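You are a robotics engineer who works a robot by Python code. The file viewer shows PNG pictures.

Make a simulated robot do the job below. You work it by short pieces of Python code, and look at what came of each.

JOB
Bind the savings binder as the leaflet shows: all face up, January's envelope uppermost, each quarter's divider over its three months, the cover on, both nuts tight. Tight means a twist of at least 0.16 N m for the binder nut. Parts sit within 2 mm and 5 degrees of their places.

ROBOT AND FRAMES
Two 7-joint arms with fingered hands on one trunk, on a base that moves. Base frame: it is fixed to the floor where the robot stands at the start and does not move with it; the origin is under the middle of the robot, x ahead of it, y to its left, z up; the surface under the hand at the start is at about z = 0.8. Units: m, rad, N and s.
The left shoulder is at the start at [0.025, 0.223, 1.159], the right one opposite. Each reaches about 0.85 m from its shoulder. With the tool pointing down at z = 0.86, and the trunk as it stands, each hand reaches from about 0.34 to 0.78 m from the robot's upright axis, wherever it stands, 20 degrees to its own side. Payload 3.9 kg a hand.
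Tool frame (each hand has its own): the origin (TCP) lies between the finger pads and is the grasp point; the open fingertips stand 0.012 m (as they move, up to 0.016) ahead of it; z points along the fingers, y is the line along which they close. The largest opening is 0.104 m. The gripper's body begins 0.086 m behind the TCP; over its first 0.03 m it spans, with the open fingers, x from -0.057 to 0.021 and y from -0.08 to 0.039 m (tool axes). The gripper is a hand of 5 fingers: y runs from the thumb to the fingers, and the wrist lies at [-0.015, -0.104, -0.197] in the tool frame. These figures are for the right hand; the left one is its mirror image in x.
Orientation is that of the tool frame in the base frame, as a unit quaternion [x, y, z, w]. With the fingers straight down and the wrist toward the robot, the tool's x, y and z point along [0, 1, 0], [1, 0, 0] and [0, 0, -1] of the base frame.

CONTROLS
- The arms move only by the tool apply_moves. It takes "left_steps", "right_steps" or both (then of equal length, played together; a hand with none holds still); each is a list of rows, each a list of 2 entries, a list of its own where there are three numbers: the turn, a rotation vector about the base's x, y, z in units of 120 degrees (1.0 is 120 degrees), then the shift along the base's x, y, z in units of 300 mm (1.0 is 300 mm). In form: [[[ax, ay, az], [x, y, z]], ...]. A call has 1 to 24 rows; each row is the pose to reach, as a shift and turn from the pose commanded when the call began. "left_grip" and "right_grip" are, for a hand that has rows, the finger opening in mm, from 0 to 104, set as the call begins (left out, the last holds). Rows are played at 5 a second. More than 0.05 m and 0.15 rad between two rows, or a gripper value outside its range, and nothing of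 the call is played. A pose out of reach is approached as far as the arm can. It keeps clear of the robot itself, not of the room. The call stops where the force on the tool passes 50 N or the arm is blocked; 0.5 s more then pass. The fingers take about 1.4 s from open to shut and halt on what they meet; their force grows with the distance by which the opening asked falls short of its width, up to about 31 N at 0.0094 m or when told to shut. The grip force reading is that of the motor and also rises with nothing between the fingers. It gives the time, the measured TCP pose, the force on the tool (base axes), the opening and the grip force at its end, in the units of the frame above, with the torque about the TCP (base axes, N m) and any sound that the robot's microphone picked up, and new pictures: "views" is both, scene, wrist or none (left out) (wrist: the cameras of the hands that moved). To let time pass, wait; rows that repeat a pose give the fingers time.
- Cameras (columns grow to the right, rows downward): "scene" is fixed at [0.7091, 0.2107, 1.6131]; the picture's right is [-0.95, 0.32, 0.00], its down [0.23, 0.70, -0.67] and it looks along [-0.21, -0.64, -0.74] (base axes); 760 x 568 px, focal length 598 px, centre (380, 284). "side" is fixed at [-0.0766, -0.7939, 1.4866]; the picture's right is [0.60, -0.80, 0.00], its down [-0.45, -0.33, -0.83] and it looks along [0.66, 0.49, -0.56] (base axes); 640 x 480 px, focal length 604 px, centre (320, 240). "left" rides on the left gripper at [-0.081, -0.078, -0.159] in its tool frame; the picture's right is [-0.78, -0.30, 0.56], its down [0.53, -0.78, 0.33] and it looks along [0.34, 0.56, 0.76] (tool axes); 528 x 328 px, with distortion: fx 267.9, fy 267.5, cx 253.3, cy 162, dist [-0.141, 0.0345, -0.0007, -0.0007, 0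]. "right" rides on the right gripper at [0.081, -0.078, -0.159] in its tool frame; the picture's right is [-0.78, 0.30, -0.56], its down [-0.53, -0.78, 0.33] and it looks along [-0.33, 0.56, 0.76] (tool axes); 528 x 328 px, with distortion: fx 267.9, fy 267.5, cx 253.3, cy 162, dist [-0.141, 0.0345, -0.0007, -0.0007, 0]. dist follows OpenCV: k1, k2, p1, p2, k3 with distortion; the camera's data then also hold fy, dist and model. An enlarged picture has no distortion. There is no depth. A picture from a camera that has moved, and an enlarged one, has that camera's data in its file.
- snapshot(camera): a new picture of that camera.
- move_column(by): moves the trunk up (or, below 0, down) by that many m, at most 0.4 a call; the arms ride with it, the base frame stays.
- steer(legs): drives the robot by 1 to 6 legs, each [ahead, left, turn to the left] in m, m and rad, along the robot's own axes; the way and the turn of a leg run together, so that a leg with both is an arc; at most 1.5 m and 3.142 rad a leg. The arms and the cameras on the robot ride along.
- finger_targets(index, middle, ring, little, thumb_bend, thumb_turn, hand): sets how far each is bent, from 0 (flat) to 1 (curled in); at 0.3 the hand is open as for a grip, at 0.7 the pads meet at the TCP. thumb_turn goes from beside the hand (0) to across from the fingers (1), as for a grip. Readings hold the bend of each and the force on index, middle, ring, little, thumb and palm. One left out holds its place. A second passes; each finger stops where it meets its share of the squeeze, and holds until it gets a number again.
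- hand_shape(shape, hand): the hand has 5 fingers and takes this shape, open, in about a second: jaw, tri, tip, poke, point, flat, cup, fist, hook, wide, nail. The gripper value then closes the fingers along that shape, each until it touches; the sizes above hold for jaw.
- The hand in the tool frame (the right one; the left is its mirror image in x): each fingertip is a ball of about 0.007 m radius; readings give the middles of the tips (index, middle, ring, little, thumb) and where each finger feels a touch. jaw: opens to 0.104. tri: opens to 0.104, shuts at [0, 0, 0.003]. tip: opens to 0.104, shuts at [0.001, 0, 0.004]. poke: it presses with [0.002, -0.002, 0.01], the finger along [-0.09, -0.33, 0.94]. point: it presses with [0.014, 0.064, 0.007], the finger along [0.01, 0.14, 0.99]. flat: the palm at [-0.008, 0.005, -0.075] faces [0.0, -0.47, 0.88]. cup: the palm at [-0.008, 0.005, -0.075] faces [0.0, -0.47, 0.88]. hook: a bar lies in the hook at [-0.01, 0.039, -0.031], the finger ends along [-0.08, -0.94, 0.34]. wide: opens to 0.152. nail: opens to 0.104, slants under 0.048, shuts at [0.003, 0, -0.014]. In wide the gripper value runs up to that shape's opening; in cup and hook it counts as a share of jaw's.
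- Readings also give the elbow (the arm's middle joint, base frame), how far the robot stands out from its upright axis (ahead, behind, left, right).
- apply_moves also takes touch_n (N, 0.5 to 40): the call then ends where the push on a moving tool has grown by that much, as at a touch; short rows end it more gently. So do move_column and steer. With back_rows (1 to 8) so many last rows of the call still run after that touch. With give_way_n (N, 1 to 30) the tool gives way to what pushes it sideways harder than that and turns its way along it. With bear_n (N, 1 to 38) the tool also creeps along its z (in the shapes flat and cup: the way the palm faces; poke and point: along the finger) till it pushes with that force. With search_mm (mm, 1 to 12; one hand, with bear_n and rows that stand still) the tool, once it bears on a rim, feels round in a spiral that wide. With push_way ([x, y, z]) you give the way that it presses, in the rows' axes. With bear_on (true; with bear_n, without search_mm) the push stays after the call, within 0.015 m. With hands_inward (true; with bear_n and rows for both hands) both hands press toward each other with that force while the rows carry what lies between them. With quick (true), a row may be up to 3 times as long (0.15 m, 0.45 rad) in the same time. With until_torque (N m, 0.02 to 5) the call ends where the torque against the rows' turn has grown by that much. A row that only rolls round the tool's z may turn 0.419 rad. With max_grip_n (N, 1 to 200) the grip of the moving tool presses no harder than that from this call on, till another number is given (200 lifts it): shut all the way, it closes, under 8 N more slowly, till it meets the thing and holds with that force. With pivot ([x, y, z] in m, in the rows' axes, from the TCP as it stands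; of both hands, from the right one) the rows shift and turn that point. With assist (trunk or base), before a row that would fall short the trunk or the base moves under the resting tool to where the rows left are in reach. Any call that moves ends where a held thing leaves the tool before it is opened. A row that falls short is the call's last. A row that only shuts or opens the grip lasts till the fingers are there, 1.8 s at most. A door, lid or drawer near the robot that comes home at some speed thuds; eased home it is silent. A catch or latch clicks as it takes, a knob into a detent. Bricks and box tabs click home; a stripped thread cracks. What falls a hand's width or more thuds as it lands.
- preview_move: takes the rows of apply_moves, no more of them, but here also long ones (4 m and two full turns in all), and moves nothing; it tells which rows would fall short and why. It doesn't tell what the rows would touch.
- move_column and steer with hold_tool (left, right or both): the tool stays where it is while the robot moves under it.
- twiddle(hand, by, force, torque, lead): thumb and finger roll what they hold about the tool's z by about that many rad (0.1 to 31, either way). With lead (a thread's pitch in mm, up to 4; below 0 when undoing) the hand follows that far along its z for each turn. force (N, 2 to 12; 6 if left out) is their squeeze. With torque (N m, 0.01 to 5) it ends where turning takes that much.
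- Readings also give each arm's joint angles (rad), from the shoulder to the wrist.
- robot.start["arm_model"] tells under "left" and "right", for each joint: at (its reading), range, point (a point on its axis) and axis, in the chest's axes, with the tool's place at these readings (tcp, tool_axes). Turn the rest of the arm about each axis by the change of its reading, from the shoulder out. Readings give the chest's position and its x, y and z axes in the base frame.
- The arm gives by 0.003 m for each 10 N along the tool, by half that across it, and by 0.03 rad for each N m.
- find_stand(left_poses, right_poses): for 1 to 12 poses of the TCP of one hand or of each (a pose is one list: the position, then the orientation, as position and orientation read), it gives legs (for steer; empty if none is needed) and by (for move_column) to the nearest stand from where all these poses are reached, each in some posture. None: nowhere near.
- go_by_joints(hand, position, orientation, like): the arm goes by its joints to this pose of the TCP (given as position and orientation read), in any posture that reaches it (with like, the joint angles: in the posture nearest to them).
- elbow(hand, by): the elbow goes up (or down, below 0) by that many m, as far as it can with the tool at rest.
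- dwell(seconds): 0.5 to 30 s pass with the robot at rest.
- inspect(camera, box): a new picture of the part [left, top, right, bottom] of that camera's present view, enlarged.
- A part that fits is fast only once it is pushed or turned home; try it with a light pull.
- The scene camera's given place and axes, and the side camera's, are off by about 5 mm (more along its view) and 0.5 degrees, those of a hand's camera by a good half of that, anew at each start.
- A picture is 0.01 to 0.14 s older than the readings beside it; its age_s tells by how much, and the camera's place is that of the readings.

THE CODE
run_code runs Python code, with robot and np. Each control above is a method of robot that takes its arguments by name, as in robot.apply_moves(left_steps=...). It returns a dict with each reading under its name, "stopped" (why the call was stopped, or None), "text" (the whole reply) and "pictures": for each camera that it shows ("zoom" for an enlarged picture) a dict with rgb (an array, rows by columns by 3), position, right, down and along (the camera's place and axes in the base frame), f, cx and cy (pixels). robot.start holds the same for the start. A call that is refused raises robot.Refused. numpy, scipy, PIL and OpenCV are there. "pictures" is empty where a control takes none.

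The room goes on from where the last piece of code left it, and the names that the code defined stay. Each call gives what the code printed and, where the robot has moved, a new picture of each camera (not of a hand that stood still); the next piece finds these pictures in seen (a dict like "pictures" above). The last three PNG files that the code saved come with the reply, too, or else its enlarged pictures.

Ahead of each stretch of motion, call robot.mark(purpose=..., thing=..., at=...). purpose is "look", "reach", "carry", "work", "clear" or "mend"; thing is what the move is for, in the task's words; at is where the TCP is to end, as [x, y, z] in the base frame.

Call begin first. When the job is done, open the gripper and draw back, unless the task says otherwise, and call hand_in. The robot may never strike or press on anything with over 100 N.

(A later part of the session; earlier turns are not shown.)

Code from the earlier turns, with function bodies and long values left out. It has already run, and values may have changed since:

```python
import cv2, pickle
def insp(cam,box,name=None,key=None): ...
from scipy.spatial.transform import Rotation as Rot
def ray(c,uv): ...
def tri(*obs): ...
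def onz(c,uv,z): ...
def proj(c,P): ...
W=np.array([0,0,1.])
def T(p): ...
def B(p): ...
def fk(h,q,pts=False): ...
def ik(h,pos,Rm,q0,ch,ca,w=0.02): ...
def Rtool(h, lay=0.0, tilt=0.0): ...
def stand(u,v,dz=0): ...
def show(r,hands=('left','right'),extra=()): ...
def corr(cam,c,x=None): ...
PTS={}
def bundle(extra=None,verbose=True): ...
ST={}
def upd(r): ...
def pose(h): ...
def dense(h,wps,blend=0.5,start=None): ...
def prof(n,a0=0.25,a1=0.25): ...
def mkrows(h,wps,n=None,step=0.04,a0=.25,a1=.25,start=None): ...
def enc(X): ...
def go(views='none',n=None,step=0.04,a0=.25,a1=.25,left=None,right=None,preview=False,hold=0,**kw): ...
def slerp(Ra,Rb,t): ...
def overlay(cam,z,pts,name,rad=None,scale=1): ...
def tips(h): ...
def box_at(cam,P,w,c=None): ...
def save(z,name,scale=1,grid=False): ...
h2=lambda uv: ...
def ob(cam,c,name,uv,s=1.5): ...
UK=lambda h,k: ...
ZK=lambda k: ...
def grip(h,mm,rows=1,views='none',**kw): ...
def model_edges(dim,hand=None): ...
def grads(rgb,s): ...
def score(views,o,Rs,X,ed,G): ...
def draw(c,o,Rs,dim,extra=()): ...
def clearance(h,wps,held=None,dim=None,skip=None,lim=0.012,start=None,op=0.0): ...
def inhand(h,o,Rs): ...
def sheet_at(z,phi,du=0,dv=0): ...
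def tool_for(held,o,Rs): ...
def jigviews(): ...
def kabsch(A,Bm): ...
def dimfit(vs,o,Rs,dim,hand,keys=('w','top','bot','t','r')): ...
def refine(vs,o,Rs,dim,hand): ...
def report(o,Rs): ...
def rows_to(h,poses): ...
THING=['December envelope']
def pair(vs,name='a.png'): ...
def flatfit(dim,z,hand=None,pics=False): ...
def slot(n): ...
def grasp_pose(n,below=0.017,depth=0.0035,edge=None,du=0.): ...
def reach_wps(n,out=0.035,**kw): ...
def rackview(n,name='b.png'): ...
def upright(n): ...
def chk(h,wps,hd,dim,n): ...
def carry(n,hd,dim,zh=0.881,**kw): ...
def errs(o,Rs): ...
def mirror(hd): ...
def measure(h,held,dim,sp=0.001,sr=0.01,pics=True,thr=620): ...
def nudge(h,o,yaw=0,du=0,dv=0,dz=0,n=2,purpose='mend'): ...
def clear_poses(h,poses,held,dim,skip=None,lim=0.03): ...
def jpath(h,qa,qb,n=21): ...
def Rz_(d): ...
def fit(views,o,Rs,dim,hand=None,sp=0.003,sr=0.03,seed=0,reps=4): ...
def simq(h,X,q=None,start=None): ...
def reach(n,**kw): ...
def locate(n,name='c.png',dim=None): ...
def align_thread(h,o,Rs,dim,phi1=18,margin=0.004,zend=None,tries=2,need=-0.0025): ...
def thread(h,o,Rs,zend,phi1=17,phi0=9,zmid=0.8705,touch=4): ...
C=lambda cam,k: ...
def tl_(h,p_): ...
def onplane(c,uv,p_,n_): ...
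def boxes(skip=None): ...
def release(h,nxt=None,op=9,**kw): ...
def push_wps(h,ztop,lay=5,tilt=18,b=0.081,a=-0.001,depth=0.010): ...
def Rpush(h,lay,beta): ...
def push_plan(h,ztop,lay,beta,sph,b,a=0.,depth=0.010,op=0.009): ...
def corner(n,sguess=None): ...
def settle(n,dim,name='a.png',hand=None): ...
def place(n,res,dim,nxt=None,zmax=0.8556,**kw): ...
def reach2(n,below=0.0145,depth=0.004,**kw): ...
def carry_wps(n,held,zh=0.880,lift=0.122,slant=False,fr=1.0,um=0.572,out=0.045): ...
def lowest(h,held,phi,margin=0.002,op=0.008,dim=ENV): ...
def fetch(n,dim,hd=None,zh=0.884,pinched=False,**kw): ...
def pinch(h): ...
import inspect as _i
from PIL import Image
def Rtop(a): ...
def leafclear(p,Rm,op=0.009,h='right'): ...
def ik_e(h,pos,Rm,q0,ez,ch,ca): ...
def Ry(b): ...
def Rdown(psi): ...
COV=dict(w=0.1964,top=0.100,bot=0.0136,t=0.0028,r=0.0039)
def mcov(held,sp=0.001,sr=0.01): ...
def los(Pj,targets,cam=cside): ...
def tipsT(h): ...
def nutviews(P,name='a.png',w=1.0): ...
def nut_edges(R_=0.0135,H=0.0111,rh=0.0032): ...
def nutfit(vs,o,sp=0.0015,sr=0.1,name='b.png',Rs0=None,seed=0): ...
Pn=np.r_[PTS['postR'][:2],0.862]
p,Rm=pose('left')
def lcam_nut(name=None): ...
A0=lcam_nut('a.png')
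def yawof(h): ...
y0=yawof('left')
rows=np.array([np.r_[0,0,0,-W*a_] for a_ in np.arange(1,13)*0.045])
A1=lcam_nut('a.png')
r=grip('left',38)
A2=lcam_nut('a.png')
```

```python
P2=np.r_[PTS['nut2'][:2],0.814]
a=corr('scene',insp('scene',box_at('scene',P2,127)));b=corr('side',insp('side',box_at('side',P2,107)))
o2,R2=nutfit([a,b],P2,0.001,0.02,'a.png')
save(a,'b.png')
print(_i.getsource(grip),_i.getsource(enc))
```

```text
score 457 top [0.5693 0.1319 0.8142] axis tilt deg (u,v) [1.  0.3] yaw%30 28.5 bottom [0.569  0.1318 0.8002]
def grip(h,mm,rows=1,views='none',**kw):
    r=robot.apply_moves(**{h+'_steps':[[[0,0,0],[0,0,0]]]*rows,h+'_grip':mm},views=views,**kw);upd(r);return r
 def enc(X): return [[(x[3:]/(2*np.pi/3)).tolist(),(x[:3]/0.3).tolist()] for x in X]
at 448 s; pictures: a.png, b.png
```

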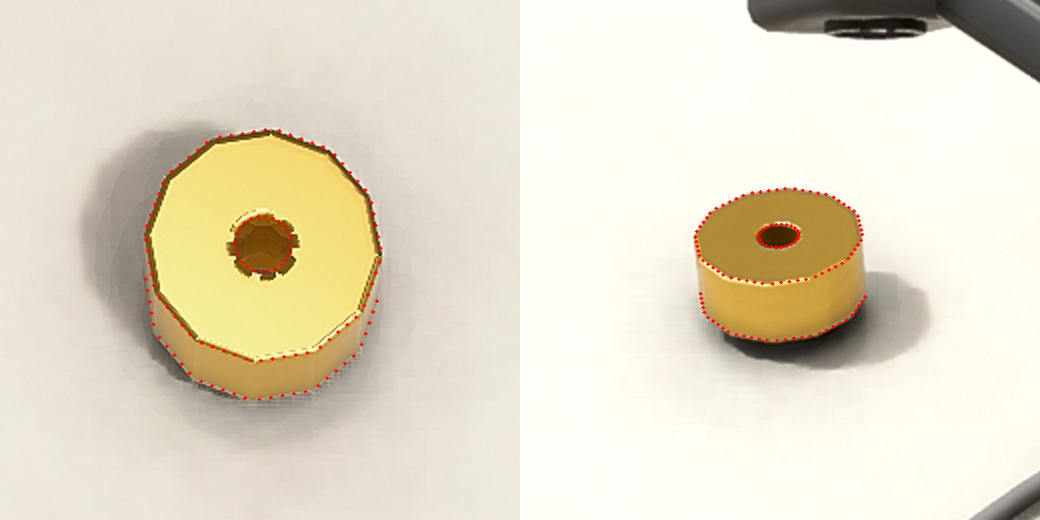

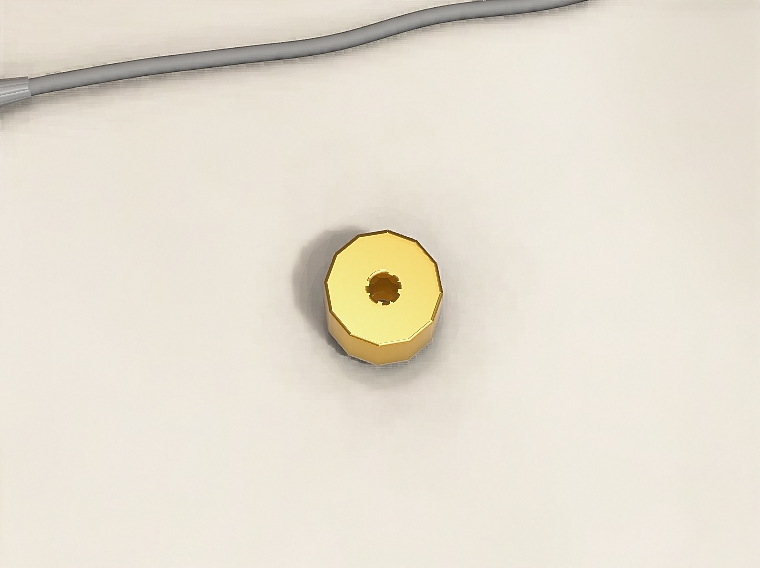

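```python
p,Rm=pose('left');RN=Rdown(46.5);pn=B([0.5692,0.1319,0.8134])
w=[(p+W*0.036,Rm,0.02),(B([0.53,0.0,0.905]),slerp(Rm,RN,0.75),0.06),(pn+W*0.05,RN,0.03),(pn,RN)]
X=mkrows('left',w,None,0.042,.2,.3);print(len(X),max(Rot.from_rotvec(a[3:]).inv().__mul__(Rot.from_rotvec(b[3:])).magnitude() for a,b in zip(X[:-1],X[1:])));Q=simq('left',X);print(Q.round(2)[::3])
print([ (T(p+x[:3]).round(3)).tolist() for x in X])
print(robot.preview_move(left_steps=enc(X))['text'])
```

```text
21 0.12043435337615485
sim J6 max -0.67 err 0.0000 elbow zmin 1.020 end [ 0.3   1.24 -0.74  1.86  1.39 -0.67 -0.44]
[[ 0.91  0.19 -1.22  1.67  1.54 -1.61 -1.22  0.    1.02]
 [ 0.9   0.32 -1.14  1.82  1.56 -1.58 -1.06  0.    1.03]
 [ 0.81  0.57 -1.02  1.98  1.51 -1.45 -0.86  0.    1.03]
 [ 0.7   0.81 -0.9   2.08  1.46 -1.3  -0.68  0.    1.04]
 [ 0.58  1.03 -0.78  2.14  1.41 -1.12 -0.49  0.    1.07]
 [ 0.41  1.25 -0.71  2.04  1.42 -0.85 -0.41  0.    1.12]
 [ 0.31  1.27 -0.72  1.9   1.41 -0.69 -0.41  0.    1.12]]
[[0.461, -0.233, 0.877], [0.461, -0.233, 0.895], [0.465, -0.22, 0.905], [0.47, -0.201, 0.905], [0.477, -0.18, 0.905], [0.483, -0.159, 0.905], [0.489, -0.138, 0.905], [0.495, -0.117, 0.905], [0.502, -0.096, 0.905], [0.508, -0.075, 0.905], [0.514, -0.054, 0.905], [0.52, -0.033, 0.905], [0.527, -0.01, 0.903], [0.535, 0.018, 0.898], [0.545, 0.051, 0.889], [0.555, 0.085, 0.878], [0.564, 0.113, 0.869], [0.569, 0.13, 0.851], [0.569, 0.132, 0.833], [0.569, 0.132, 0.82], [0.569, 0.132, 0.813]]
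every row is in reach
left fingertips at the last pose, as now bent (base frame): [[0.592, -0.133, 0.811], [0.588, -0.102, 0.862], [0.602, -0.094, 0.872], [0.613, -0.089, 0.878], [0.572, -0.083, 0.812]]
at 448 s; pictures: scene, side
```

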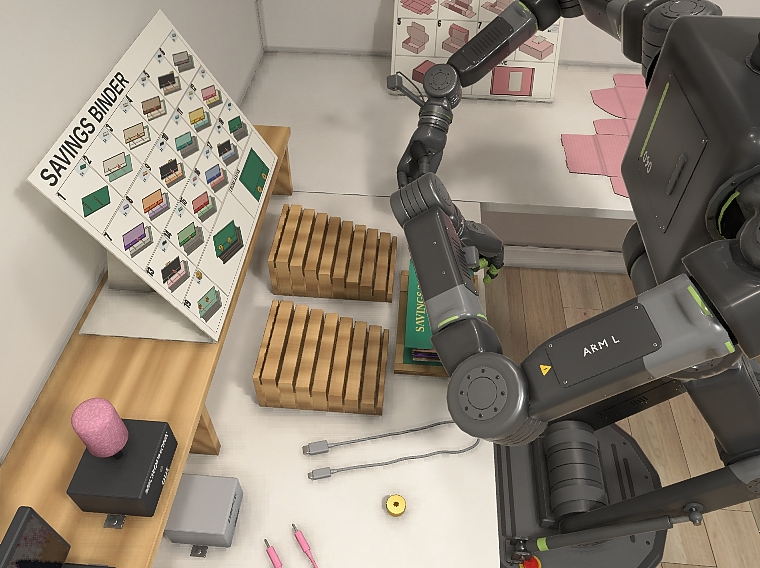

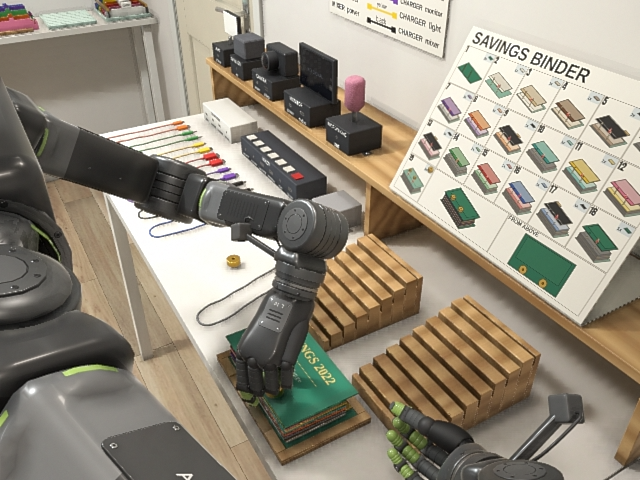

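```python
rp=robot.preview_move(left_steps=[[[0,0,0],[0,0,0]]]);print(rp['text']);print([k for k in rp.keys()])
import re,ast
def cmdpose(h):
    t=robot.preview_move(**{h+'_steps':[[[0,0,0],[0,0,0]]]})['text']
    l=[x for x in t.split('\n') if x.startswith(h+' fingertips')][0];F=np.array(ast.literal_eval(l[l.index('[['):]))
    return F
F=cmdpose('left');A=np.array(ST['left_fingertips']);p,Rm=pose('left')
print(T(F-(A@Rm.T+p)).round(4))
```

```text
every row is in reach
left fingertips at the last pose, as now bent (base frame): [[0.315, -0.408, 0.867], [0.346, -0.412, 0.918], [0.352, -0.427, 0.927], [0.354, -0.439, 0.933], [0.368, -0.399, 0.868]]
['stopped', 'text', 'every row is in reach', 'left fingertips at the last pose, as now bent (base frame)', 'pictures']
[[ 0.0099 -0.009   0.0015]
 [ 0.0093 -0.0076  0.0023]
 [ 0.0091 -0.0064  0.0024]
 [ 0.0095 -0.0073  0.0033]
 [ 0.0095 -0.0059  0.0021]]
at 448 s; pictures: scene, side
```

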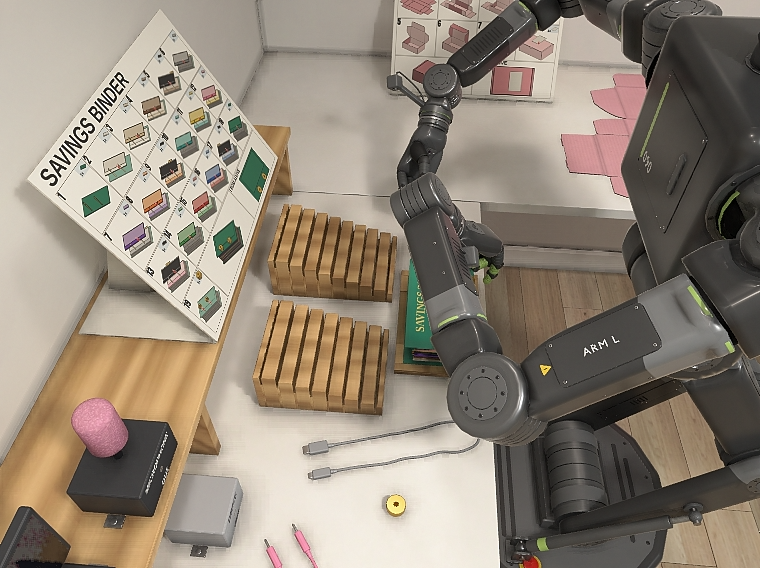

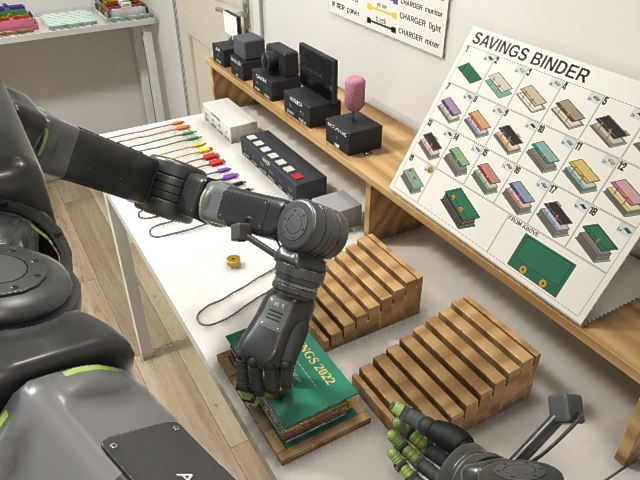

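```python
pc=p+(F-(A@Rm.T+p))[[0,4]].mean(0);Rc=Rdown(y0+np.rad2deg(0.54));print(T(pc),yawof('left'),y0+np.rad2deg(0.54))
hv=pn+W*0.024
w=[(pc+W*0.034,Rc,0.02),(B([0.53,0.0,0.905]),slerp(Rc,RN,0.75),0.06),(pn+W*0.052,RN,0.025),(hv,RN)]
X=mkrows('left',w,None,0.042,.2,.3,start=(pc,Rc));print(len(X))
THING[0]='the second nut'
robot.mark(purpose='reach',thing='the second nut',at=pn.tolist())
r=robot.apply_moves(left_steps=enc(X),left_grip=36);upd(r);show(r,('left',));print('err',T(pose('left')[0]-hv)*1000,yawof('left'))
vs=[corr('scene',insp('scene',box_at('scene',B([0.51,-0.2,0.86]),165))),corr('side',insp('side',box_at('side',B([0.51,-0.2,0.86]),195)))]
o,Rs=sheet_at(0.8538,0);o,Rs,sc=fit(vs,o,Rs,COV,None,0.0012,0.01);o,Rs,sc=refine(vs,o,Rs,COV,None);print(sc,o[2]);report(o,Rs)
Image.fromarray(draw(vs[0],o,Rs,COV,[PTS['postL'],PTS['postR']])).save('a.png');Image.fromarray(draw(vs[1],o,Rs,COV,[PTS['postL'],PTS['postR']])).save('c.png')
P1=np.r_[PTS['postR'][:2],0.8697]
a=corr('scene',insp('scene',box_at('scene',P1,127)));b=corr('side',insp('side',box_at('side',P1,107)))
o1,R1=nutfit([a,b],P1,0.0012,0.02,'b.png')
```

```text
[ 0.4704 -0.2407  0.8709] 148.8623622651989 148.1900949842741
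20
t 452.9 stopped None
left T [0.5681 0.1306 0.8362] q [0.984, 0.178, 0.001, -0.001] F [0.6 0.6 0.3] M [0.01 0.01 0.01] open 0.0379 gf 0.1 ff [0.1, 0.0, 0.0, 0.2, 0.0, 0.0]
   j [0.291, 1.265, -0.681, 1.911, 1.405, -0.712, -0.419] elb [0.248 0.35  1.117]
err [-1.1129 -1.2515 -1.2   ] 46.792696621289295
751.9306075498648 0.8539378100860571
holes-posts mm L [ -0.4   0.5 -11.4] R [ -0.4   0.6 -10.8] phi -0.4 psi -0.4 yaw -0.0
score 481 top [ 0.47   -0.2419  0.8706] axis tilt deg (u,v) [0.1 0.3] yaw%30 12.3 bottom [ 0.4699 -0.242   0.8566]
at 453 s; pictures: scene, left, side, a.png, c.png, b.png
```

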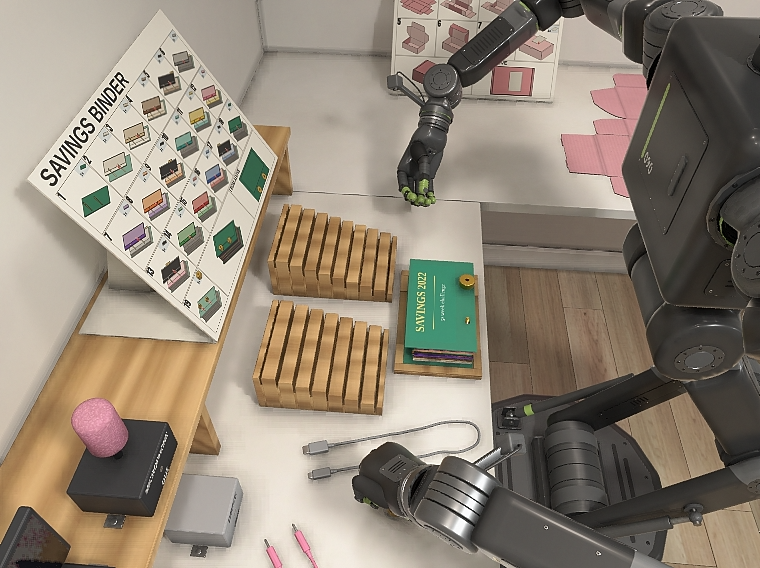

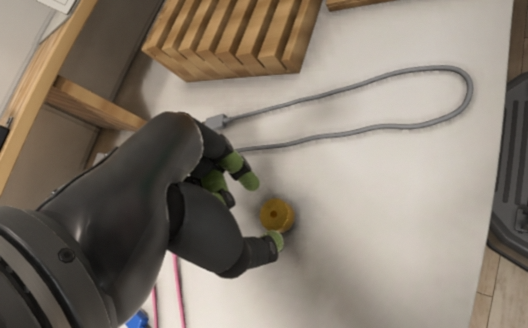

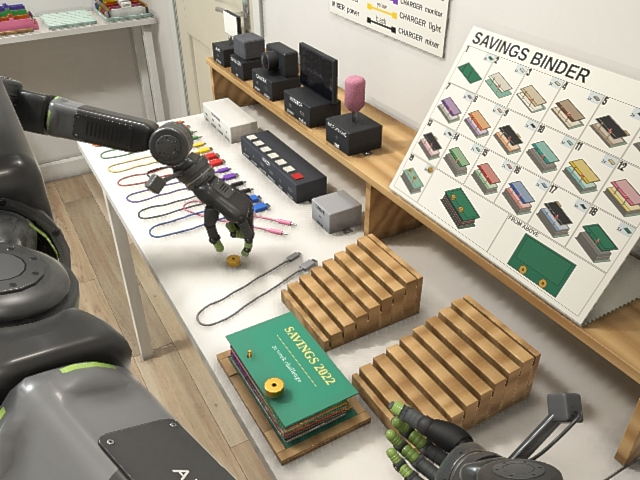

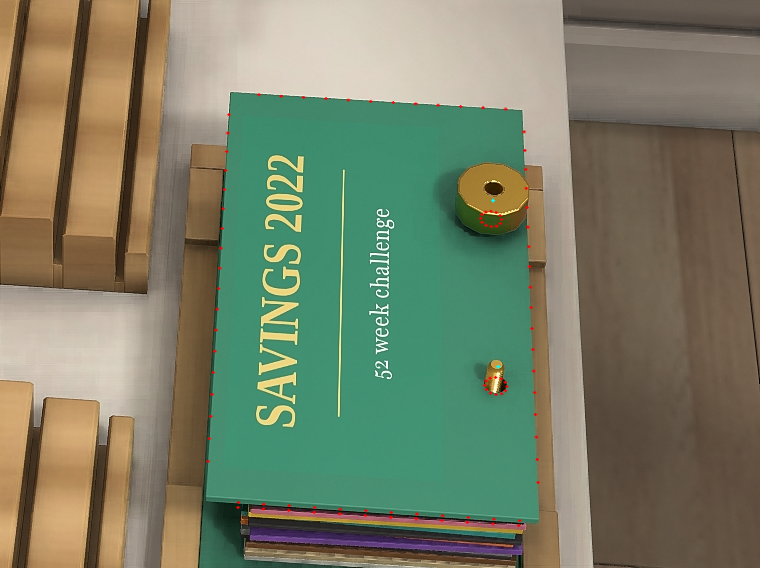

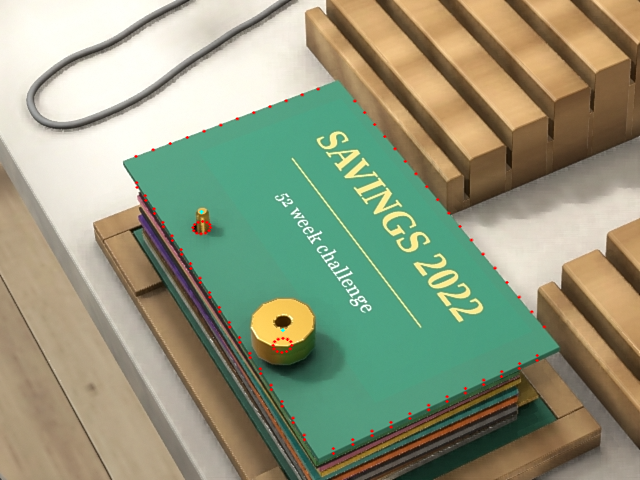

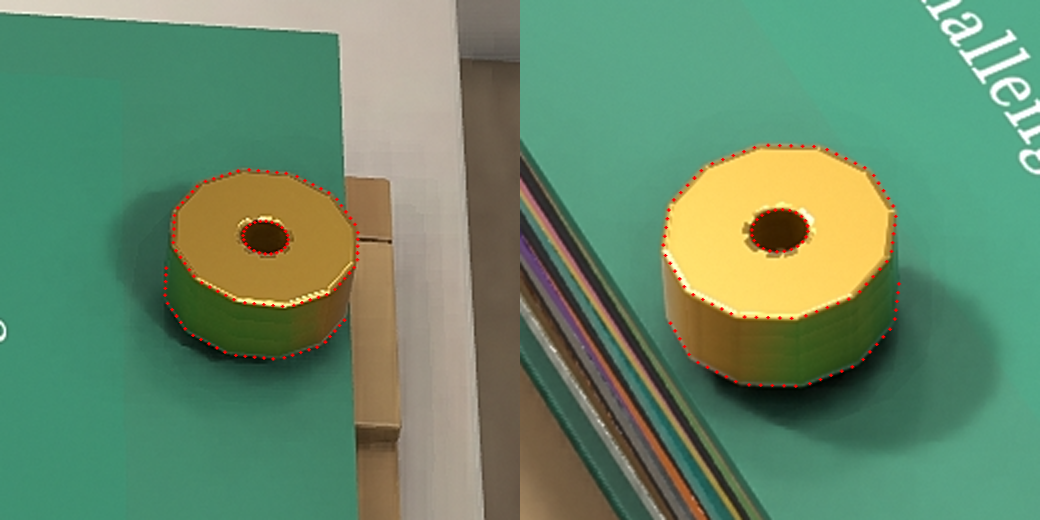

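```python
Pj_=B([0.441,-0.089,0.80])
a=insp('scene',box_at('scene',Pj_,127),None,'js');b=insp('side',box_at('side',Pj_,107),None,'ji')
def crop(z,cam,P,half=70,k=5):
    c=corr(cam,z);u0=proj(c,P)[0].astype(int);im=np.pad(z['rgb'],((half,half),(half,half),(0,0)))[u0[1]:u0[1]+2*half,u0[0]:u0[0]+2*half]
    return cv2.resize(im,None,fx=k,fy=k,interpolation=cv2.INTER_CUBIC),u0-half
i1,o1_=crop(a,'scene',Pj_);i2,o2_=crop(b,'side',Pj_);Image.fromarray(np.hstack([i1,i2])).save('a.png');print(o1_,o2_)
a2=insp('scene',box_at('scene',PTS['postL'],127),None,'ps');b2=insp('side',box_at('side',PTS['postL'],107),None,'pi')
i1,o3_=crop(a2,'scene',PTS['postL']-W*.004,40,8);i2,o4_=crop(b2,'side',PTS['postL']-W*.004,40,8);Image.fromarray(np.hstack([i1,i2])).save('b.png');print(o3_,o4_)
```

```text
[315 216] [251 172]
[341 258] [285 213]
at 453 s; pictures: a.png, b.png
```

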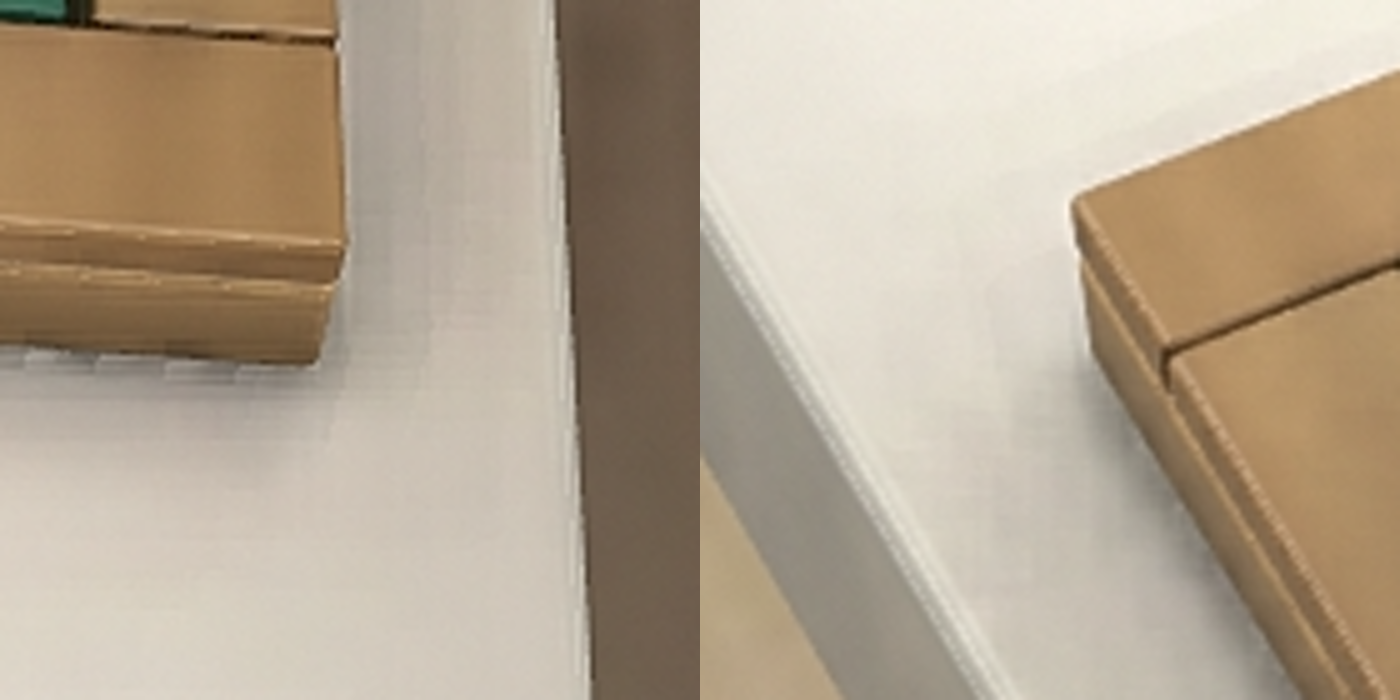

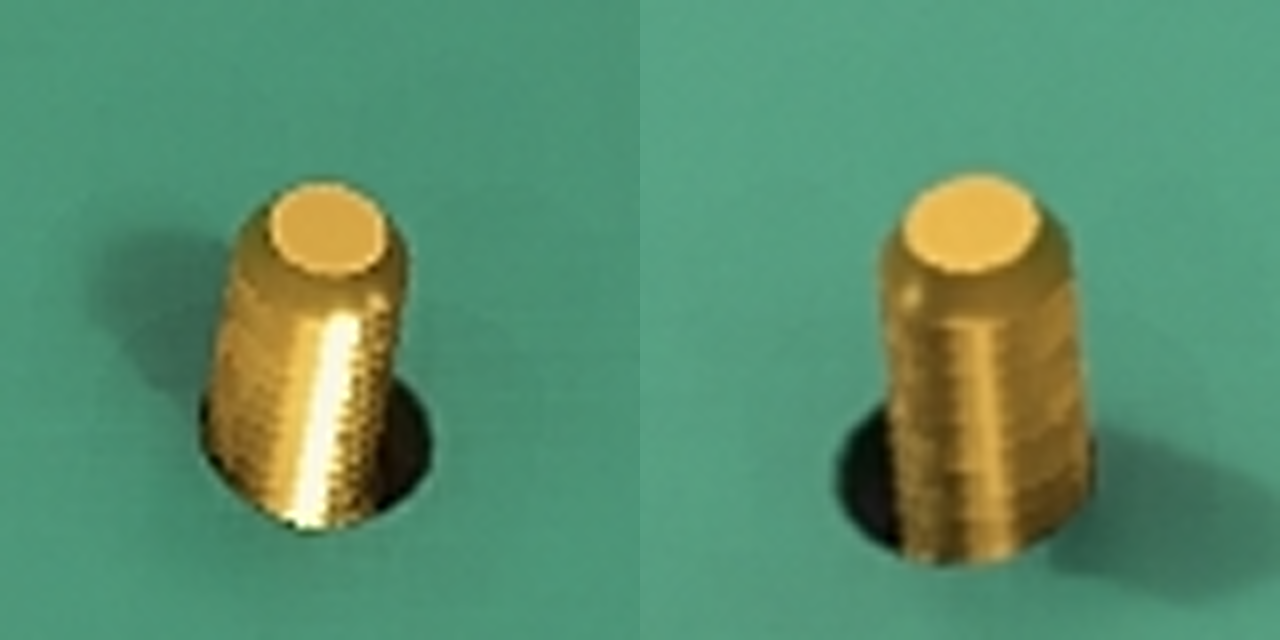

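```python
px=lambda xy,o_,k,off=0:(np.array([xy[0]-off,xy[1]])+0.5)/k-0.5+o_
P,e=tri((C('scene','js'),px((319,363),o1_,5)),(C('side','ji'),px((1092,352),o2_,5,700)));print('jig foot',T(P).round(4),e)
P,e=tri((C('scene','js'),px((346,242),o1_,5)),(C('side','ji'),px((1070,201),o2_,5,700)));print('jig top',T(P).round(4),e)
PL2,e=tri((C('scene','ps'),px((329,229),o3_,8)),(C('side','pi'),px((971,222),o4_,8,640)));print('postL tip',T(PL2).round(4),e)
P,e=tri((C('scene','ps'),px((317,445),o3_,8)),(C('side','pi'),px((966,475),o4_,8,640)));print('hole L',T(P).round(4),e)
for nm,a_,b_ in (('far right',(231,93),(559,348)),('near right',(522,110),(314,458)),('near left',(538,520),(123,160)),('far left',(206,497),(335,79))):
    P,e=tri((vs[0],a_),(vs[1],b_));print(nm,T(P).round(4),e)
```

```text
jig foot [ 0.4429 -0.089   0.7992] [0.0, 0.0]
jig top [ 0.4429 -0.0892  0.8105] [0.0002, 0.0002]
postL tip [ 0.4704 -0.1615  0.8656] [0.0002, 0.0002]
hole L [ 0.4697 -0.161   0.8549] [0.0001, 0.0001]
far right [ 0.5687 -0.2999  0.8545] [0.0001, 0.0001]
near right [ 0.455  -0.2989  0.8554] [0.001, 0.001]
near left [ 0.4568 -0.1026  0.8551] [0.0, 0.0]
far left [ 0.5692 -0.1024  0.8556] [0.0007, 0.0007]
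at 453 s; pictures: none, as the robot has not moved
```

```python
PTS['postL2']=PL2
pn=B([0.5692,0.1319,0.8132])
robot.mark(purpose='reach',thing='the second nut',at=pn.tolist())
p,Rm=pose('left');d=pn-p;d=d*np.array([0.6,0.6,1.0])+np.array([0,0,-0.0004])
r=go(left=[(p+d,RN)],n=4,a0=.25,a1=.5);show(r,('left',));tt=tipsT('left');print(((tt[0]+tt[4])/2).round(4))
mid=(tt[0]+tt[4])/2;okm=np.linalg.norm(mid[:2]-[0.5692,0.1319])<0.0022
if okm:
    r=grip('left',0,max_grip_n=10);show(r,('left',));print(r['left_fingertips'],r.get('left_touch'))
    ff=r['left_finger forces']
    if ff[0]>4 and ff[4]>4 and r['left_opening']>0.021:
        p,Rm=pose('left');RP=Rdown(45);hp=np.r_[PL2[:2],0.885]
        wN=[(p+B([-0.002,-0.004,0.05]),Rm,0.02),(B([0.52,-0.02,0.903]),slerp(Rm,RP,0.5),0.05),(hp+B([0.005,0.018,0.014]),RP,0.015),(hp,RP)]
        Q=simq('left',mkrows('left',wN,13,0.04,.3,.35));print(Q[:,3].max())
        robot.mark(purpose='carry',thing='the second nut',at=hp.tolist())
        r=go(left=wN,n=13,a0=.3,a1=.35);show(r,('left',));print(r['left_fingertips'],r.get('left_touch'))
        nv=nutviews(np.r_[PL2[:2],0.875]);p,Rm=pose('left')
        on,Rn=nutfit(nv[:2],p+Rm@np.array([-0.0008,-0.0003,-0.002]),0.0015,0.08)
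```

```text
t 454.1 stopped None
left T [0.5707 0.1329 0.8145] q [0.983, 0.181, 0.0, -0.001] F [0.1 0.1 0. ] M [-0.02  0.01  0.  ] open 0.0379 gf 0.0 ff [0.0, 0.0, 0.0, 0.0, 0.0, 0.1]
   j [0.274, 1.227, -0.698, 1.862, 1.382, -0.684, -0.442] elb [0.251 0.349 1.104]
[0.5706 0.1332 0.8111]
t 455.8 stopped None
left T [0.5707 0.1328 0.8147] q [0.983, 0.181, 0.0, -0.001] F [0.6 1.1 0.7] M [ 0.02 -0.02  0.01] open 0.0239 gf 10.2 ff [8.5, 0.1, 0.0, 0.0, 8.5, 0.0]
   j [0.274, 1.227, -0.698, 1.864, 1.382, -0.684, -0.44] elb [0.253 0.35  1.104]
[[0.0004, 0.0179, 0.0026], [0.0088, -0.0039, -0.0514], [0.0252, -0.0075, -0.0603], [0.0344, -0.0088, -0.0663], [0.0001, -0.017, 0.0014]] [[0.0, 0.0129, 0.0029], None, None, None, [-0.0008, -0.0118, 0.0024]]
sim J6 max -0.70 err 0.0000 elbow zmin 0.957 end [ 0.45  0.51 -1.02  2.37  0.4  -1.49  0.51]
2.4135990116722996
t 459.4 stopped None
left T [ 0.4692 -0.1612  0.8838] q [0.981, 0.192, 0.003, -0.003] F [ 0.5  0.1 -0.8] M [-0.03 -0.01 -0.01] open 0.0225 gf 9.9 ff [8.7, 0.1, 0.0, 0.0, 8.7, 0.1]
   j [0.461, 0.529, -1.033, 2.379, 0.4, -1.48, 0.515] elb [0.339 0.194 0.96 ]
[[0.0004, 0.0179, 0.0026], [0.0083, -0.0019, -0.059], [0.0258, -0.0043, -0.0645], [0.0366, -0.0059, -0.0711], [-0.0005, -0.0168, 0.0025]] [[-0.0007, 0.0128, 0.0028], None, None, None, [0.0001, -0.0127, 0.0025]]
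score 392 top [ 0.4686 -0.1634  0.883 ] axis tilt deg (u,v) [-0.8 -1.1] yaw%30 1.2 bottom [ 0.4688 -0.1631  0.869 ]
at 459 s; pictures: scene, left, side, a.png, b.png
```

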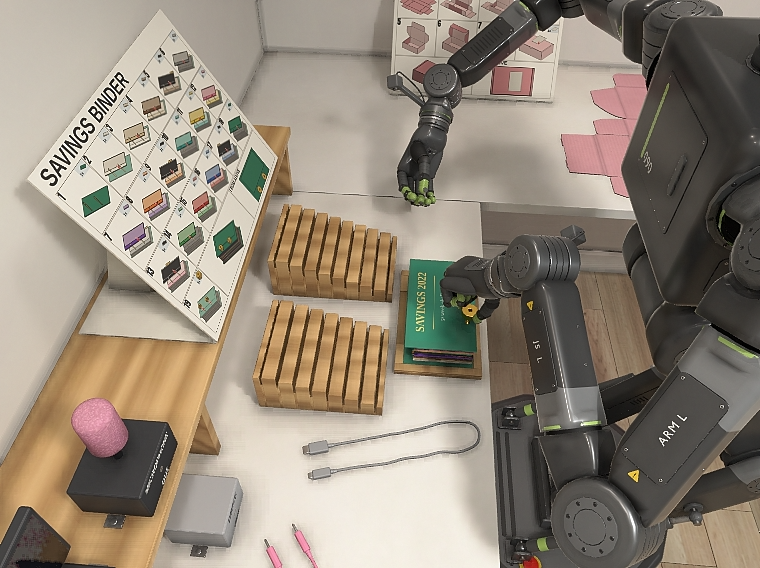

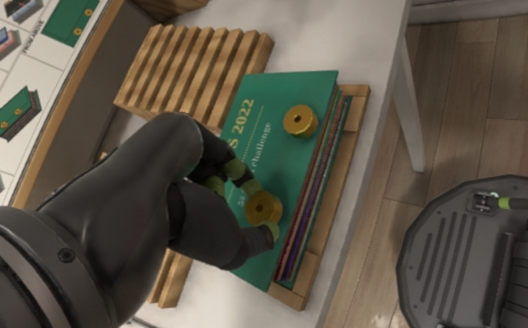

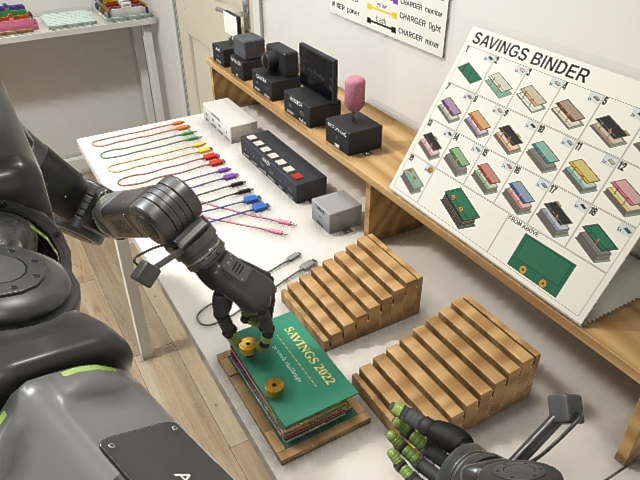

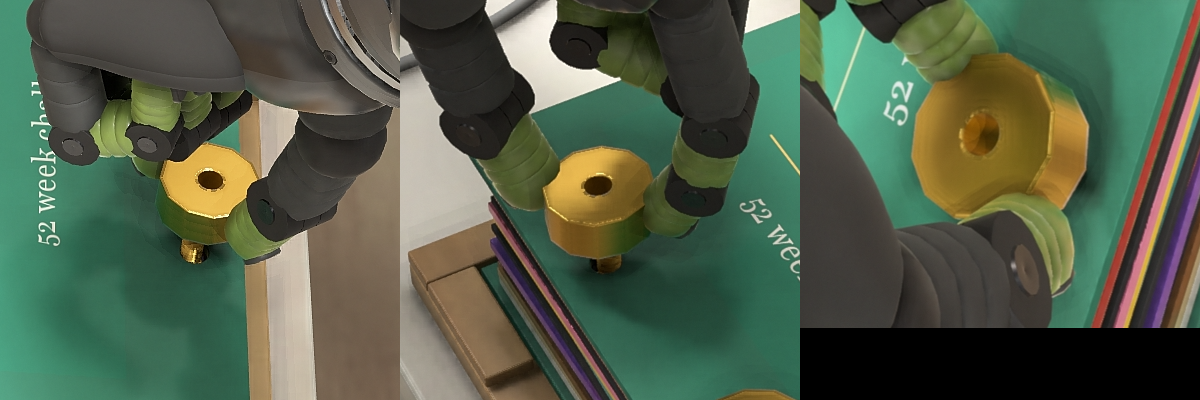

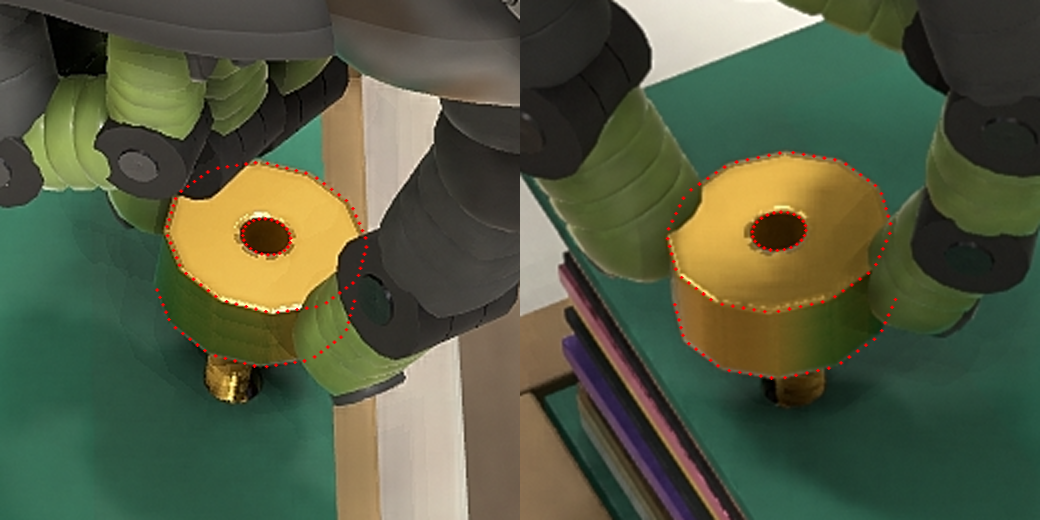

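```python
d=PL2-(on-Rn[:,2]*0.015);d[2]=0;d=d*0.85;print(T(d));p,Rm=pose('left')
rows=[np.r_[d*f+W*dz,0,0,0] for f,dz in ((0.8,0),(1,-.001),(1,-.0025),(1,-.004),(1,-.0055),(1,-.007),(1,-.0082),(1,-.0094),(1,-.0105))]
robot.mark(purpose='carry',thing='the second nut',at=(p+rows[-3][:3]).tolist())
r=robot.apply_moves(left_steps=enc(np.array(rows)),touch_n=2.5);upd(r);show(r,('left',));print(r['left_fingertips'],r.get('left_touch'))
nv=nutviews(np.r_[PL2[:2],0.87]);p,Rm=pose('left')
on,Rn=nutfit(nv[:2],p+Rm@np.array([-0.0008,-0.0003,0.0]),0.0015,0.06)
```

```text
[0.0014 0.0013 0.    ]
t 461.6 stopped None
left T [ 0.4708 -0.1597  0.8748] q [0.981, 0.192, 0.004, -0.002] F [0.2 0.5 0.8] M [ 0.01  0.04 -0.05] open 0.0227 gf 10.7 ff [8.0, 0.0, 0.0, 0.0, 9.1, 0.0]
   j [0.447, 0.539, -1.038, 2.361, 0.387, -1.447, 0.506] elb [0.336 0.195 0.961]
[[0.0003, 0.0171, 0.0036], [0.0083, -0.0019, -0.059], [0.0258, -0.0043, -0.0645], [0.0366, -0.0059, -0.0711], [0.0001, -0.0184, 0.0034]] [[0.0, 0.0132, 0.0035], None, None, None, [-0.0005, -0.0122, 0.0032]]
score 424 top [ 0.4702 -0.1615  0.8746] axis tilt deg (u,v) [-0.4 -0.4] yaw%30 2.2 bottom [ 0.4703 -0.1614  0.8606]
at 462 s; pictures: scene, left, side, a.png, b.png
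```

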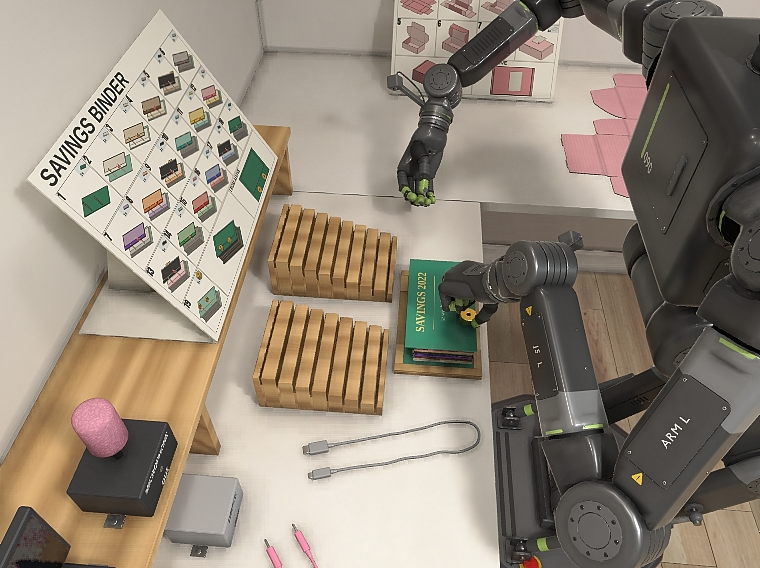

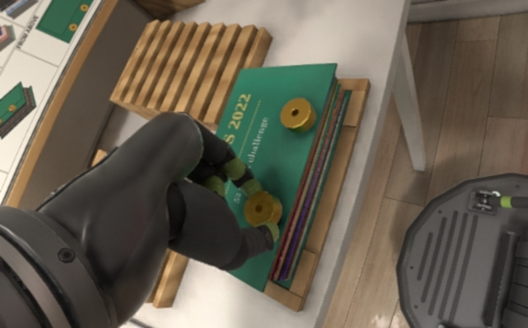

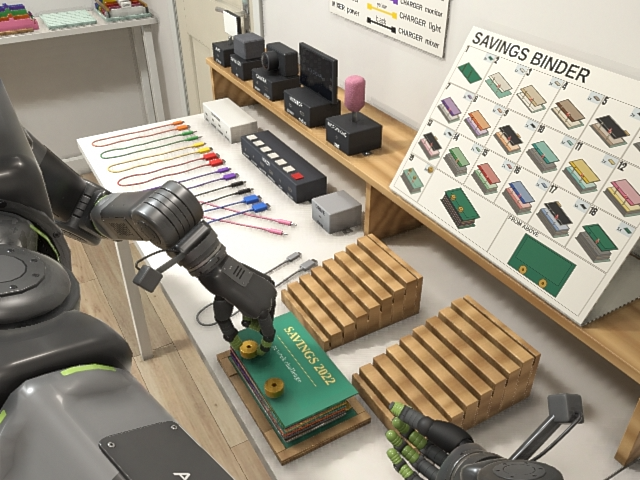

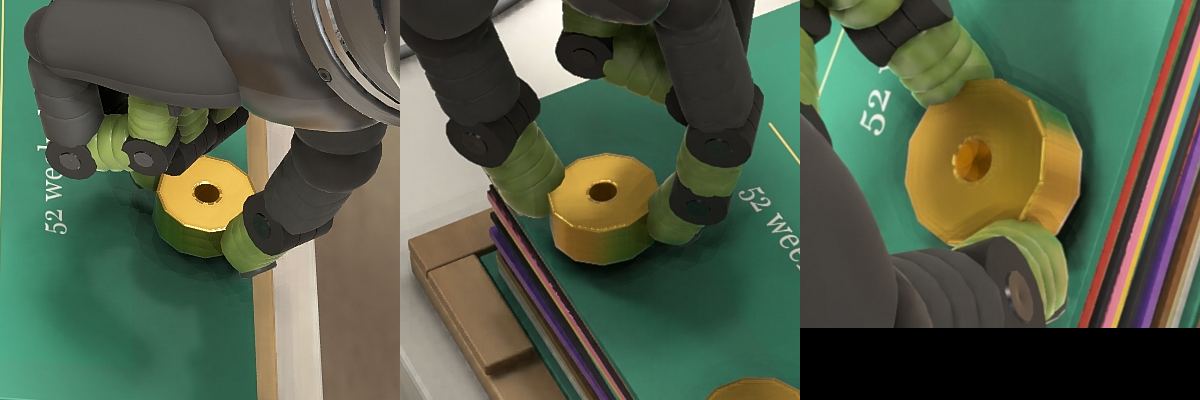

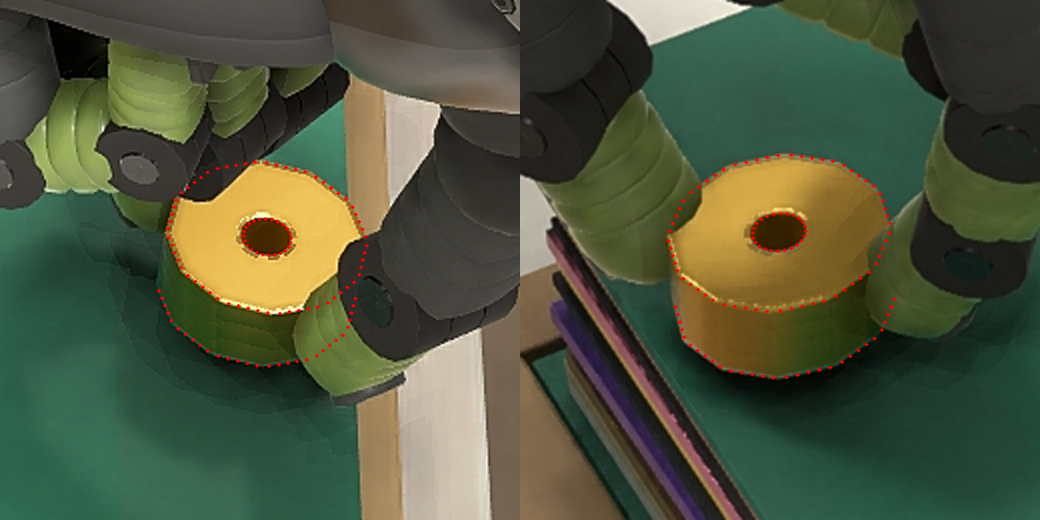

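```python
p,Rm=pose('left');z0=on[2]
robot.mark(purpose='work',thing='the second nut',at=(p-W*0.003).tolist())
dxy=B([-0.0003,-0.0008,0])
r=robot.apply_moves(left_steps=enc(np.array([np.r_[dxy*f-W*dz,0,0,0] for f,dz in ((0,0),(.5,0.0015),(1,0.003))])),left_grip=31);upd(r);show(r,('left',))
r=robot.twiddle(hand='left',by=22,lead=0.3,force=8,torque=0.22);upd(r);show(r,('left',));print(r['left_fingertips'],yawof('left'))
print([l for l in r['text'].split('\n') if not l.startswith(('left_','right_','chest'))])
nv=nutviews(np.r_[PL2[:2],0.866])
on,Rn=nutfit(nv[:2],on-W*0.003,0.0015,0.03);print('sank',(z0-on[2])*1000)
```

```text
t 463.4 stopped None
left T [ 0.4717 -0.1616  0.8706] q [0.981, 0.192, 0.004, -0.002] F [-0.2 -0.3  0. ] M [-0.04  0.01  0.01] open 0.0331 gf 0.0 ff [0.0, 0.0, 0.0, 0.2, 0.0, 0.0]
   j [0.438, 0.541, -1.045, 2.354, 0.377, -1.435, 0.504] elb [0.331 0.199 0.962]
t 544.0 stopped the grip shut on nothing
left T [ 0.4632 -0.1443  0.8725] q [0.845, -0.535, -0.003, 0.0] F [-0.9  1.9 -0.5] M [-0.02  0.03  0.01] open 0.0001 gf 8.8 ff [0.1, 0.0, 0.1, 0.1, 0.1, 0.1]
   j [0.846, 0.548, -1.171, 1.932, 1.557, -1.44, -1.084] elb [0.422 0.198 1.032]
[[-0.0015, 0.0028, 0.0037], [0.009, -0.0035, -0.0502], [0.0248, -0.0074, -0.0582], [0.0358, -0.008, -0.0633], [0.0, -0.0031, 0.002]] 131.97828815849496
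['time_s: 544.0', 'trunk travel left (down, up): [-0.333, 0.059]', 'robot x, y, heading: [0.1045, -0.2374, -0.398]', 'stands out: [0.425, 0.347, 0.449, 0.604]', 'fingers rolled: 21.136', 'strokes: 32', 'stopped: the grip shut on nothing']
score 206 top [ 0.4701 -0.1621  0.8713] axis tilt deg (u,v) [-0.  -0.5] yaw%30 17.2 bottom [ 0.4701 -0.162   0.8573]
sank 3.285735889850039
at 544 s; pictures: scene, left, side, a.png, b.png
```

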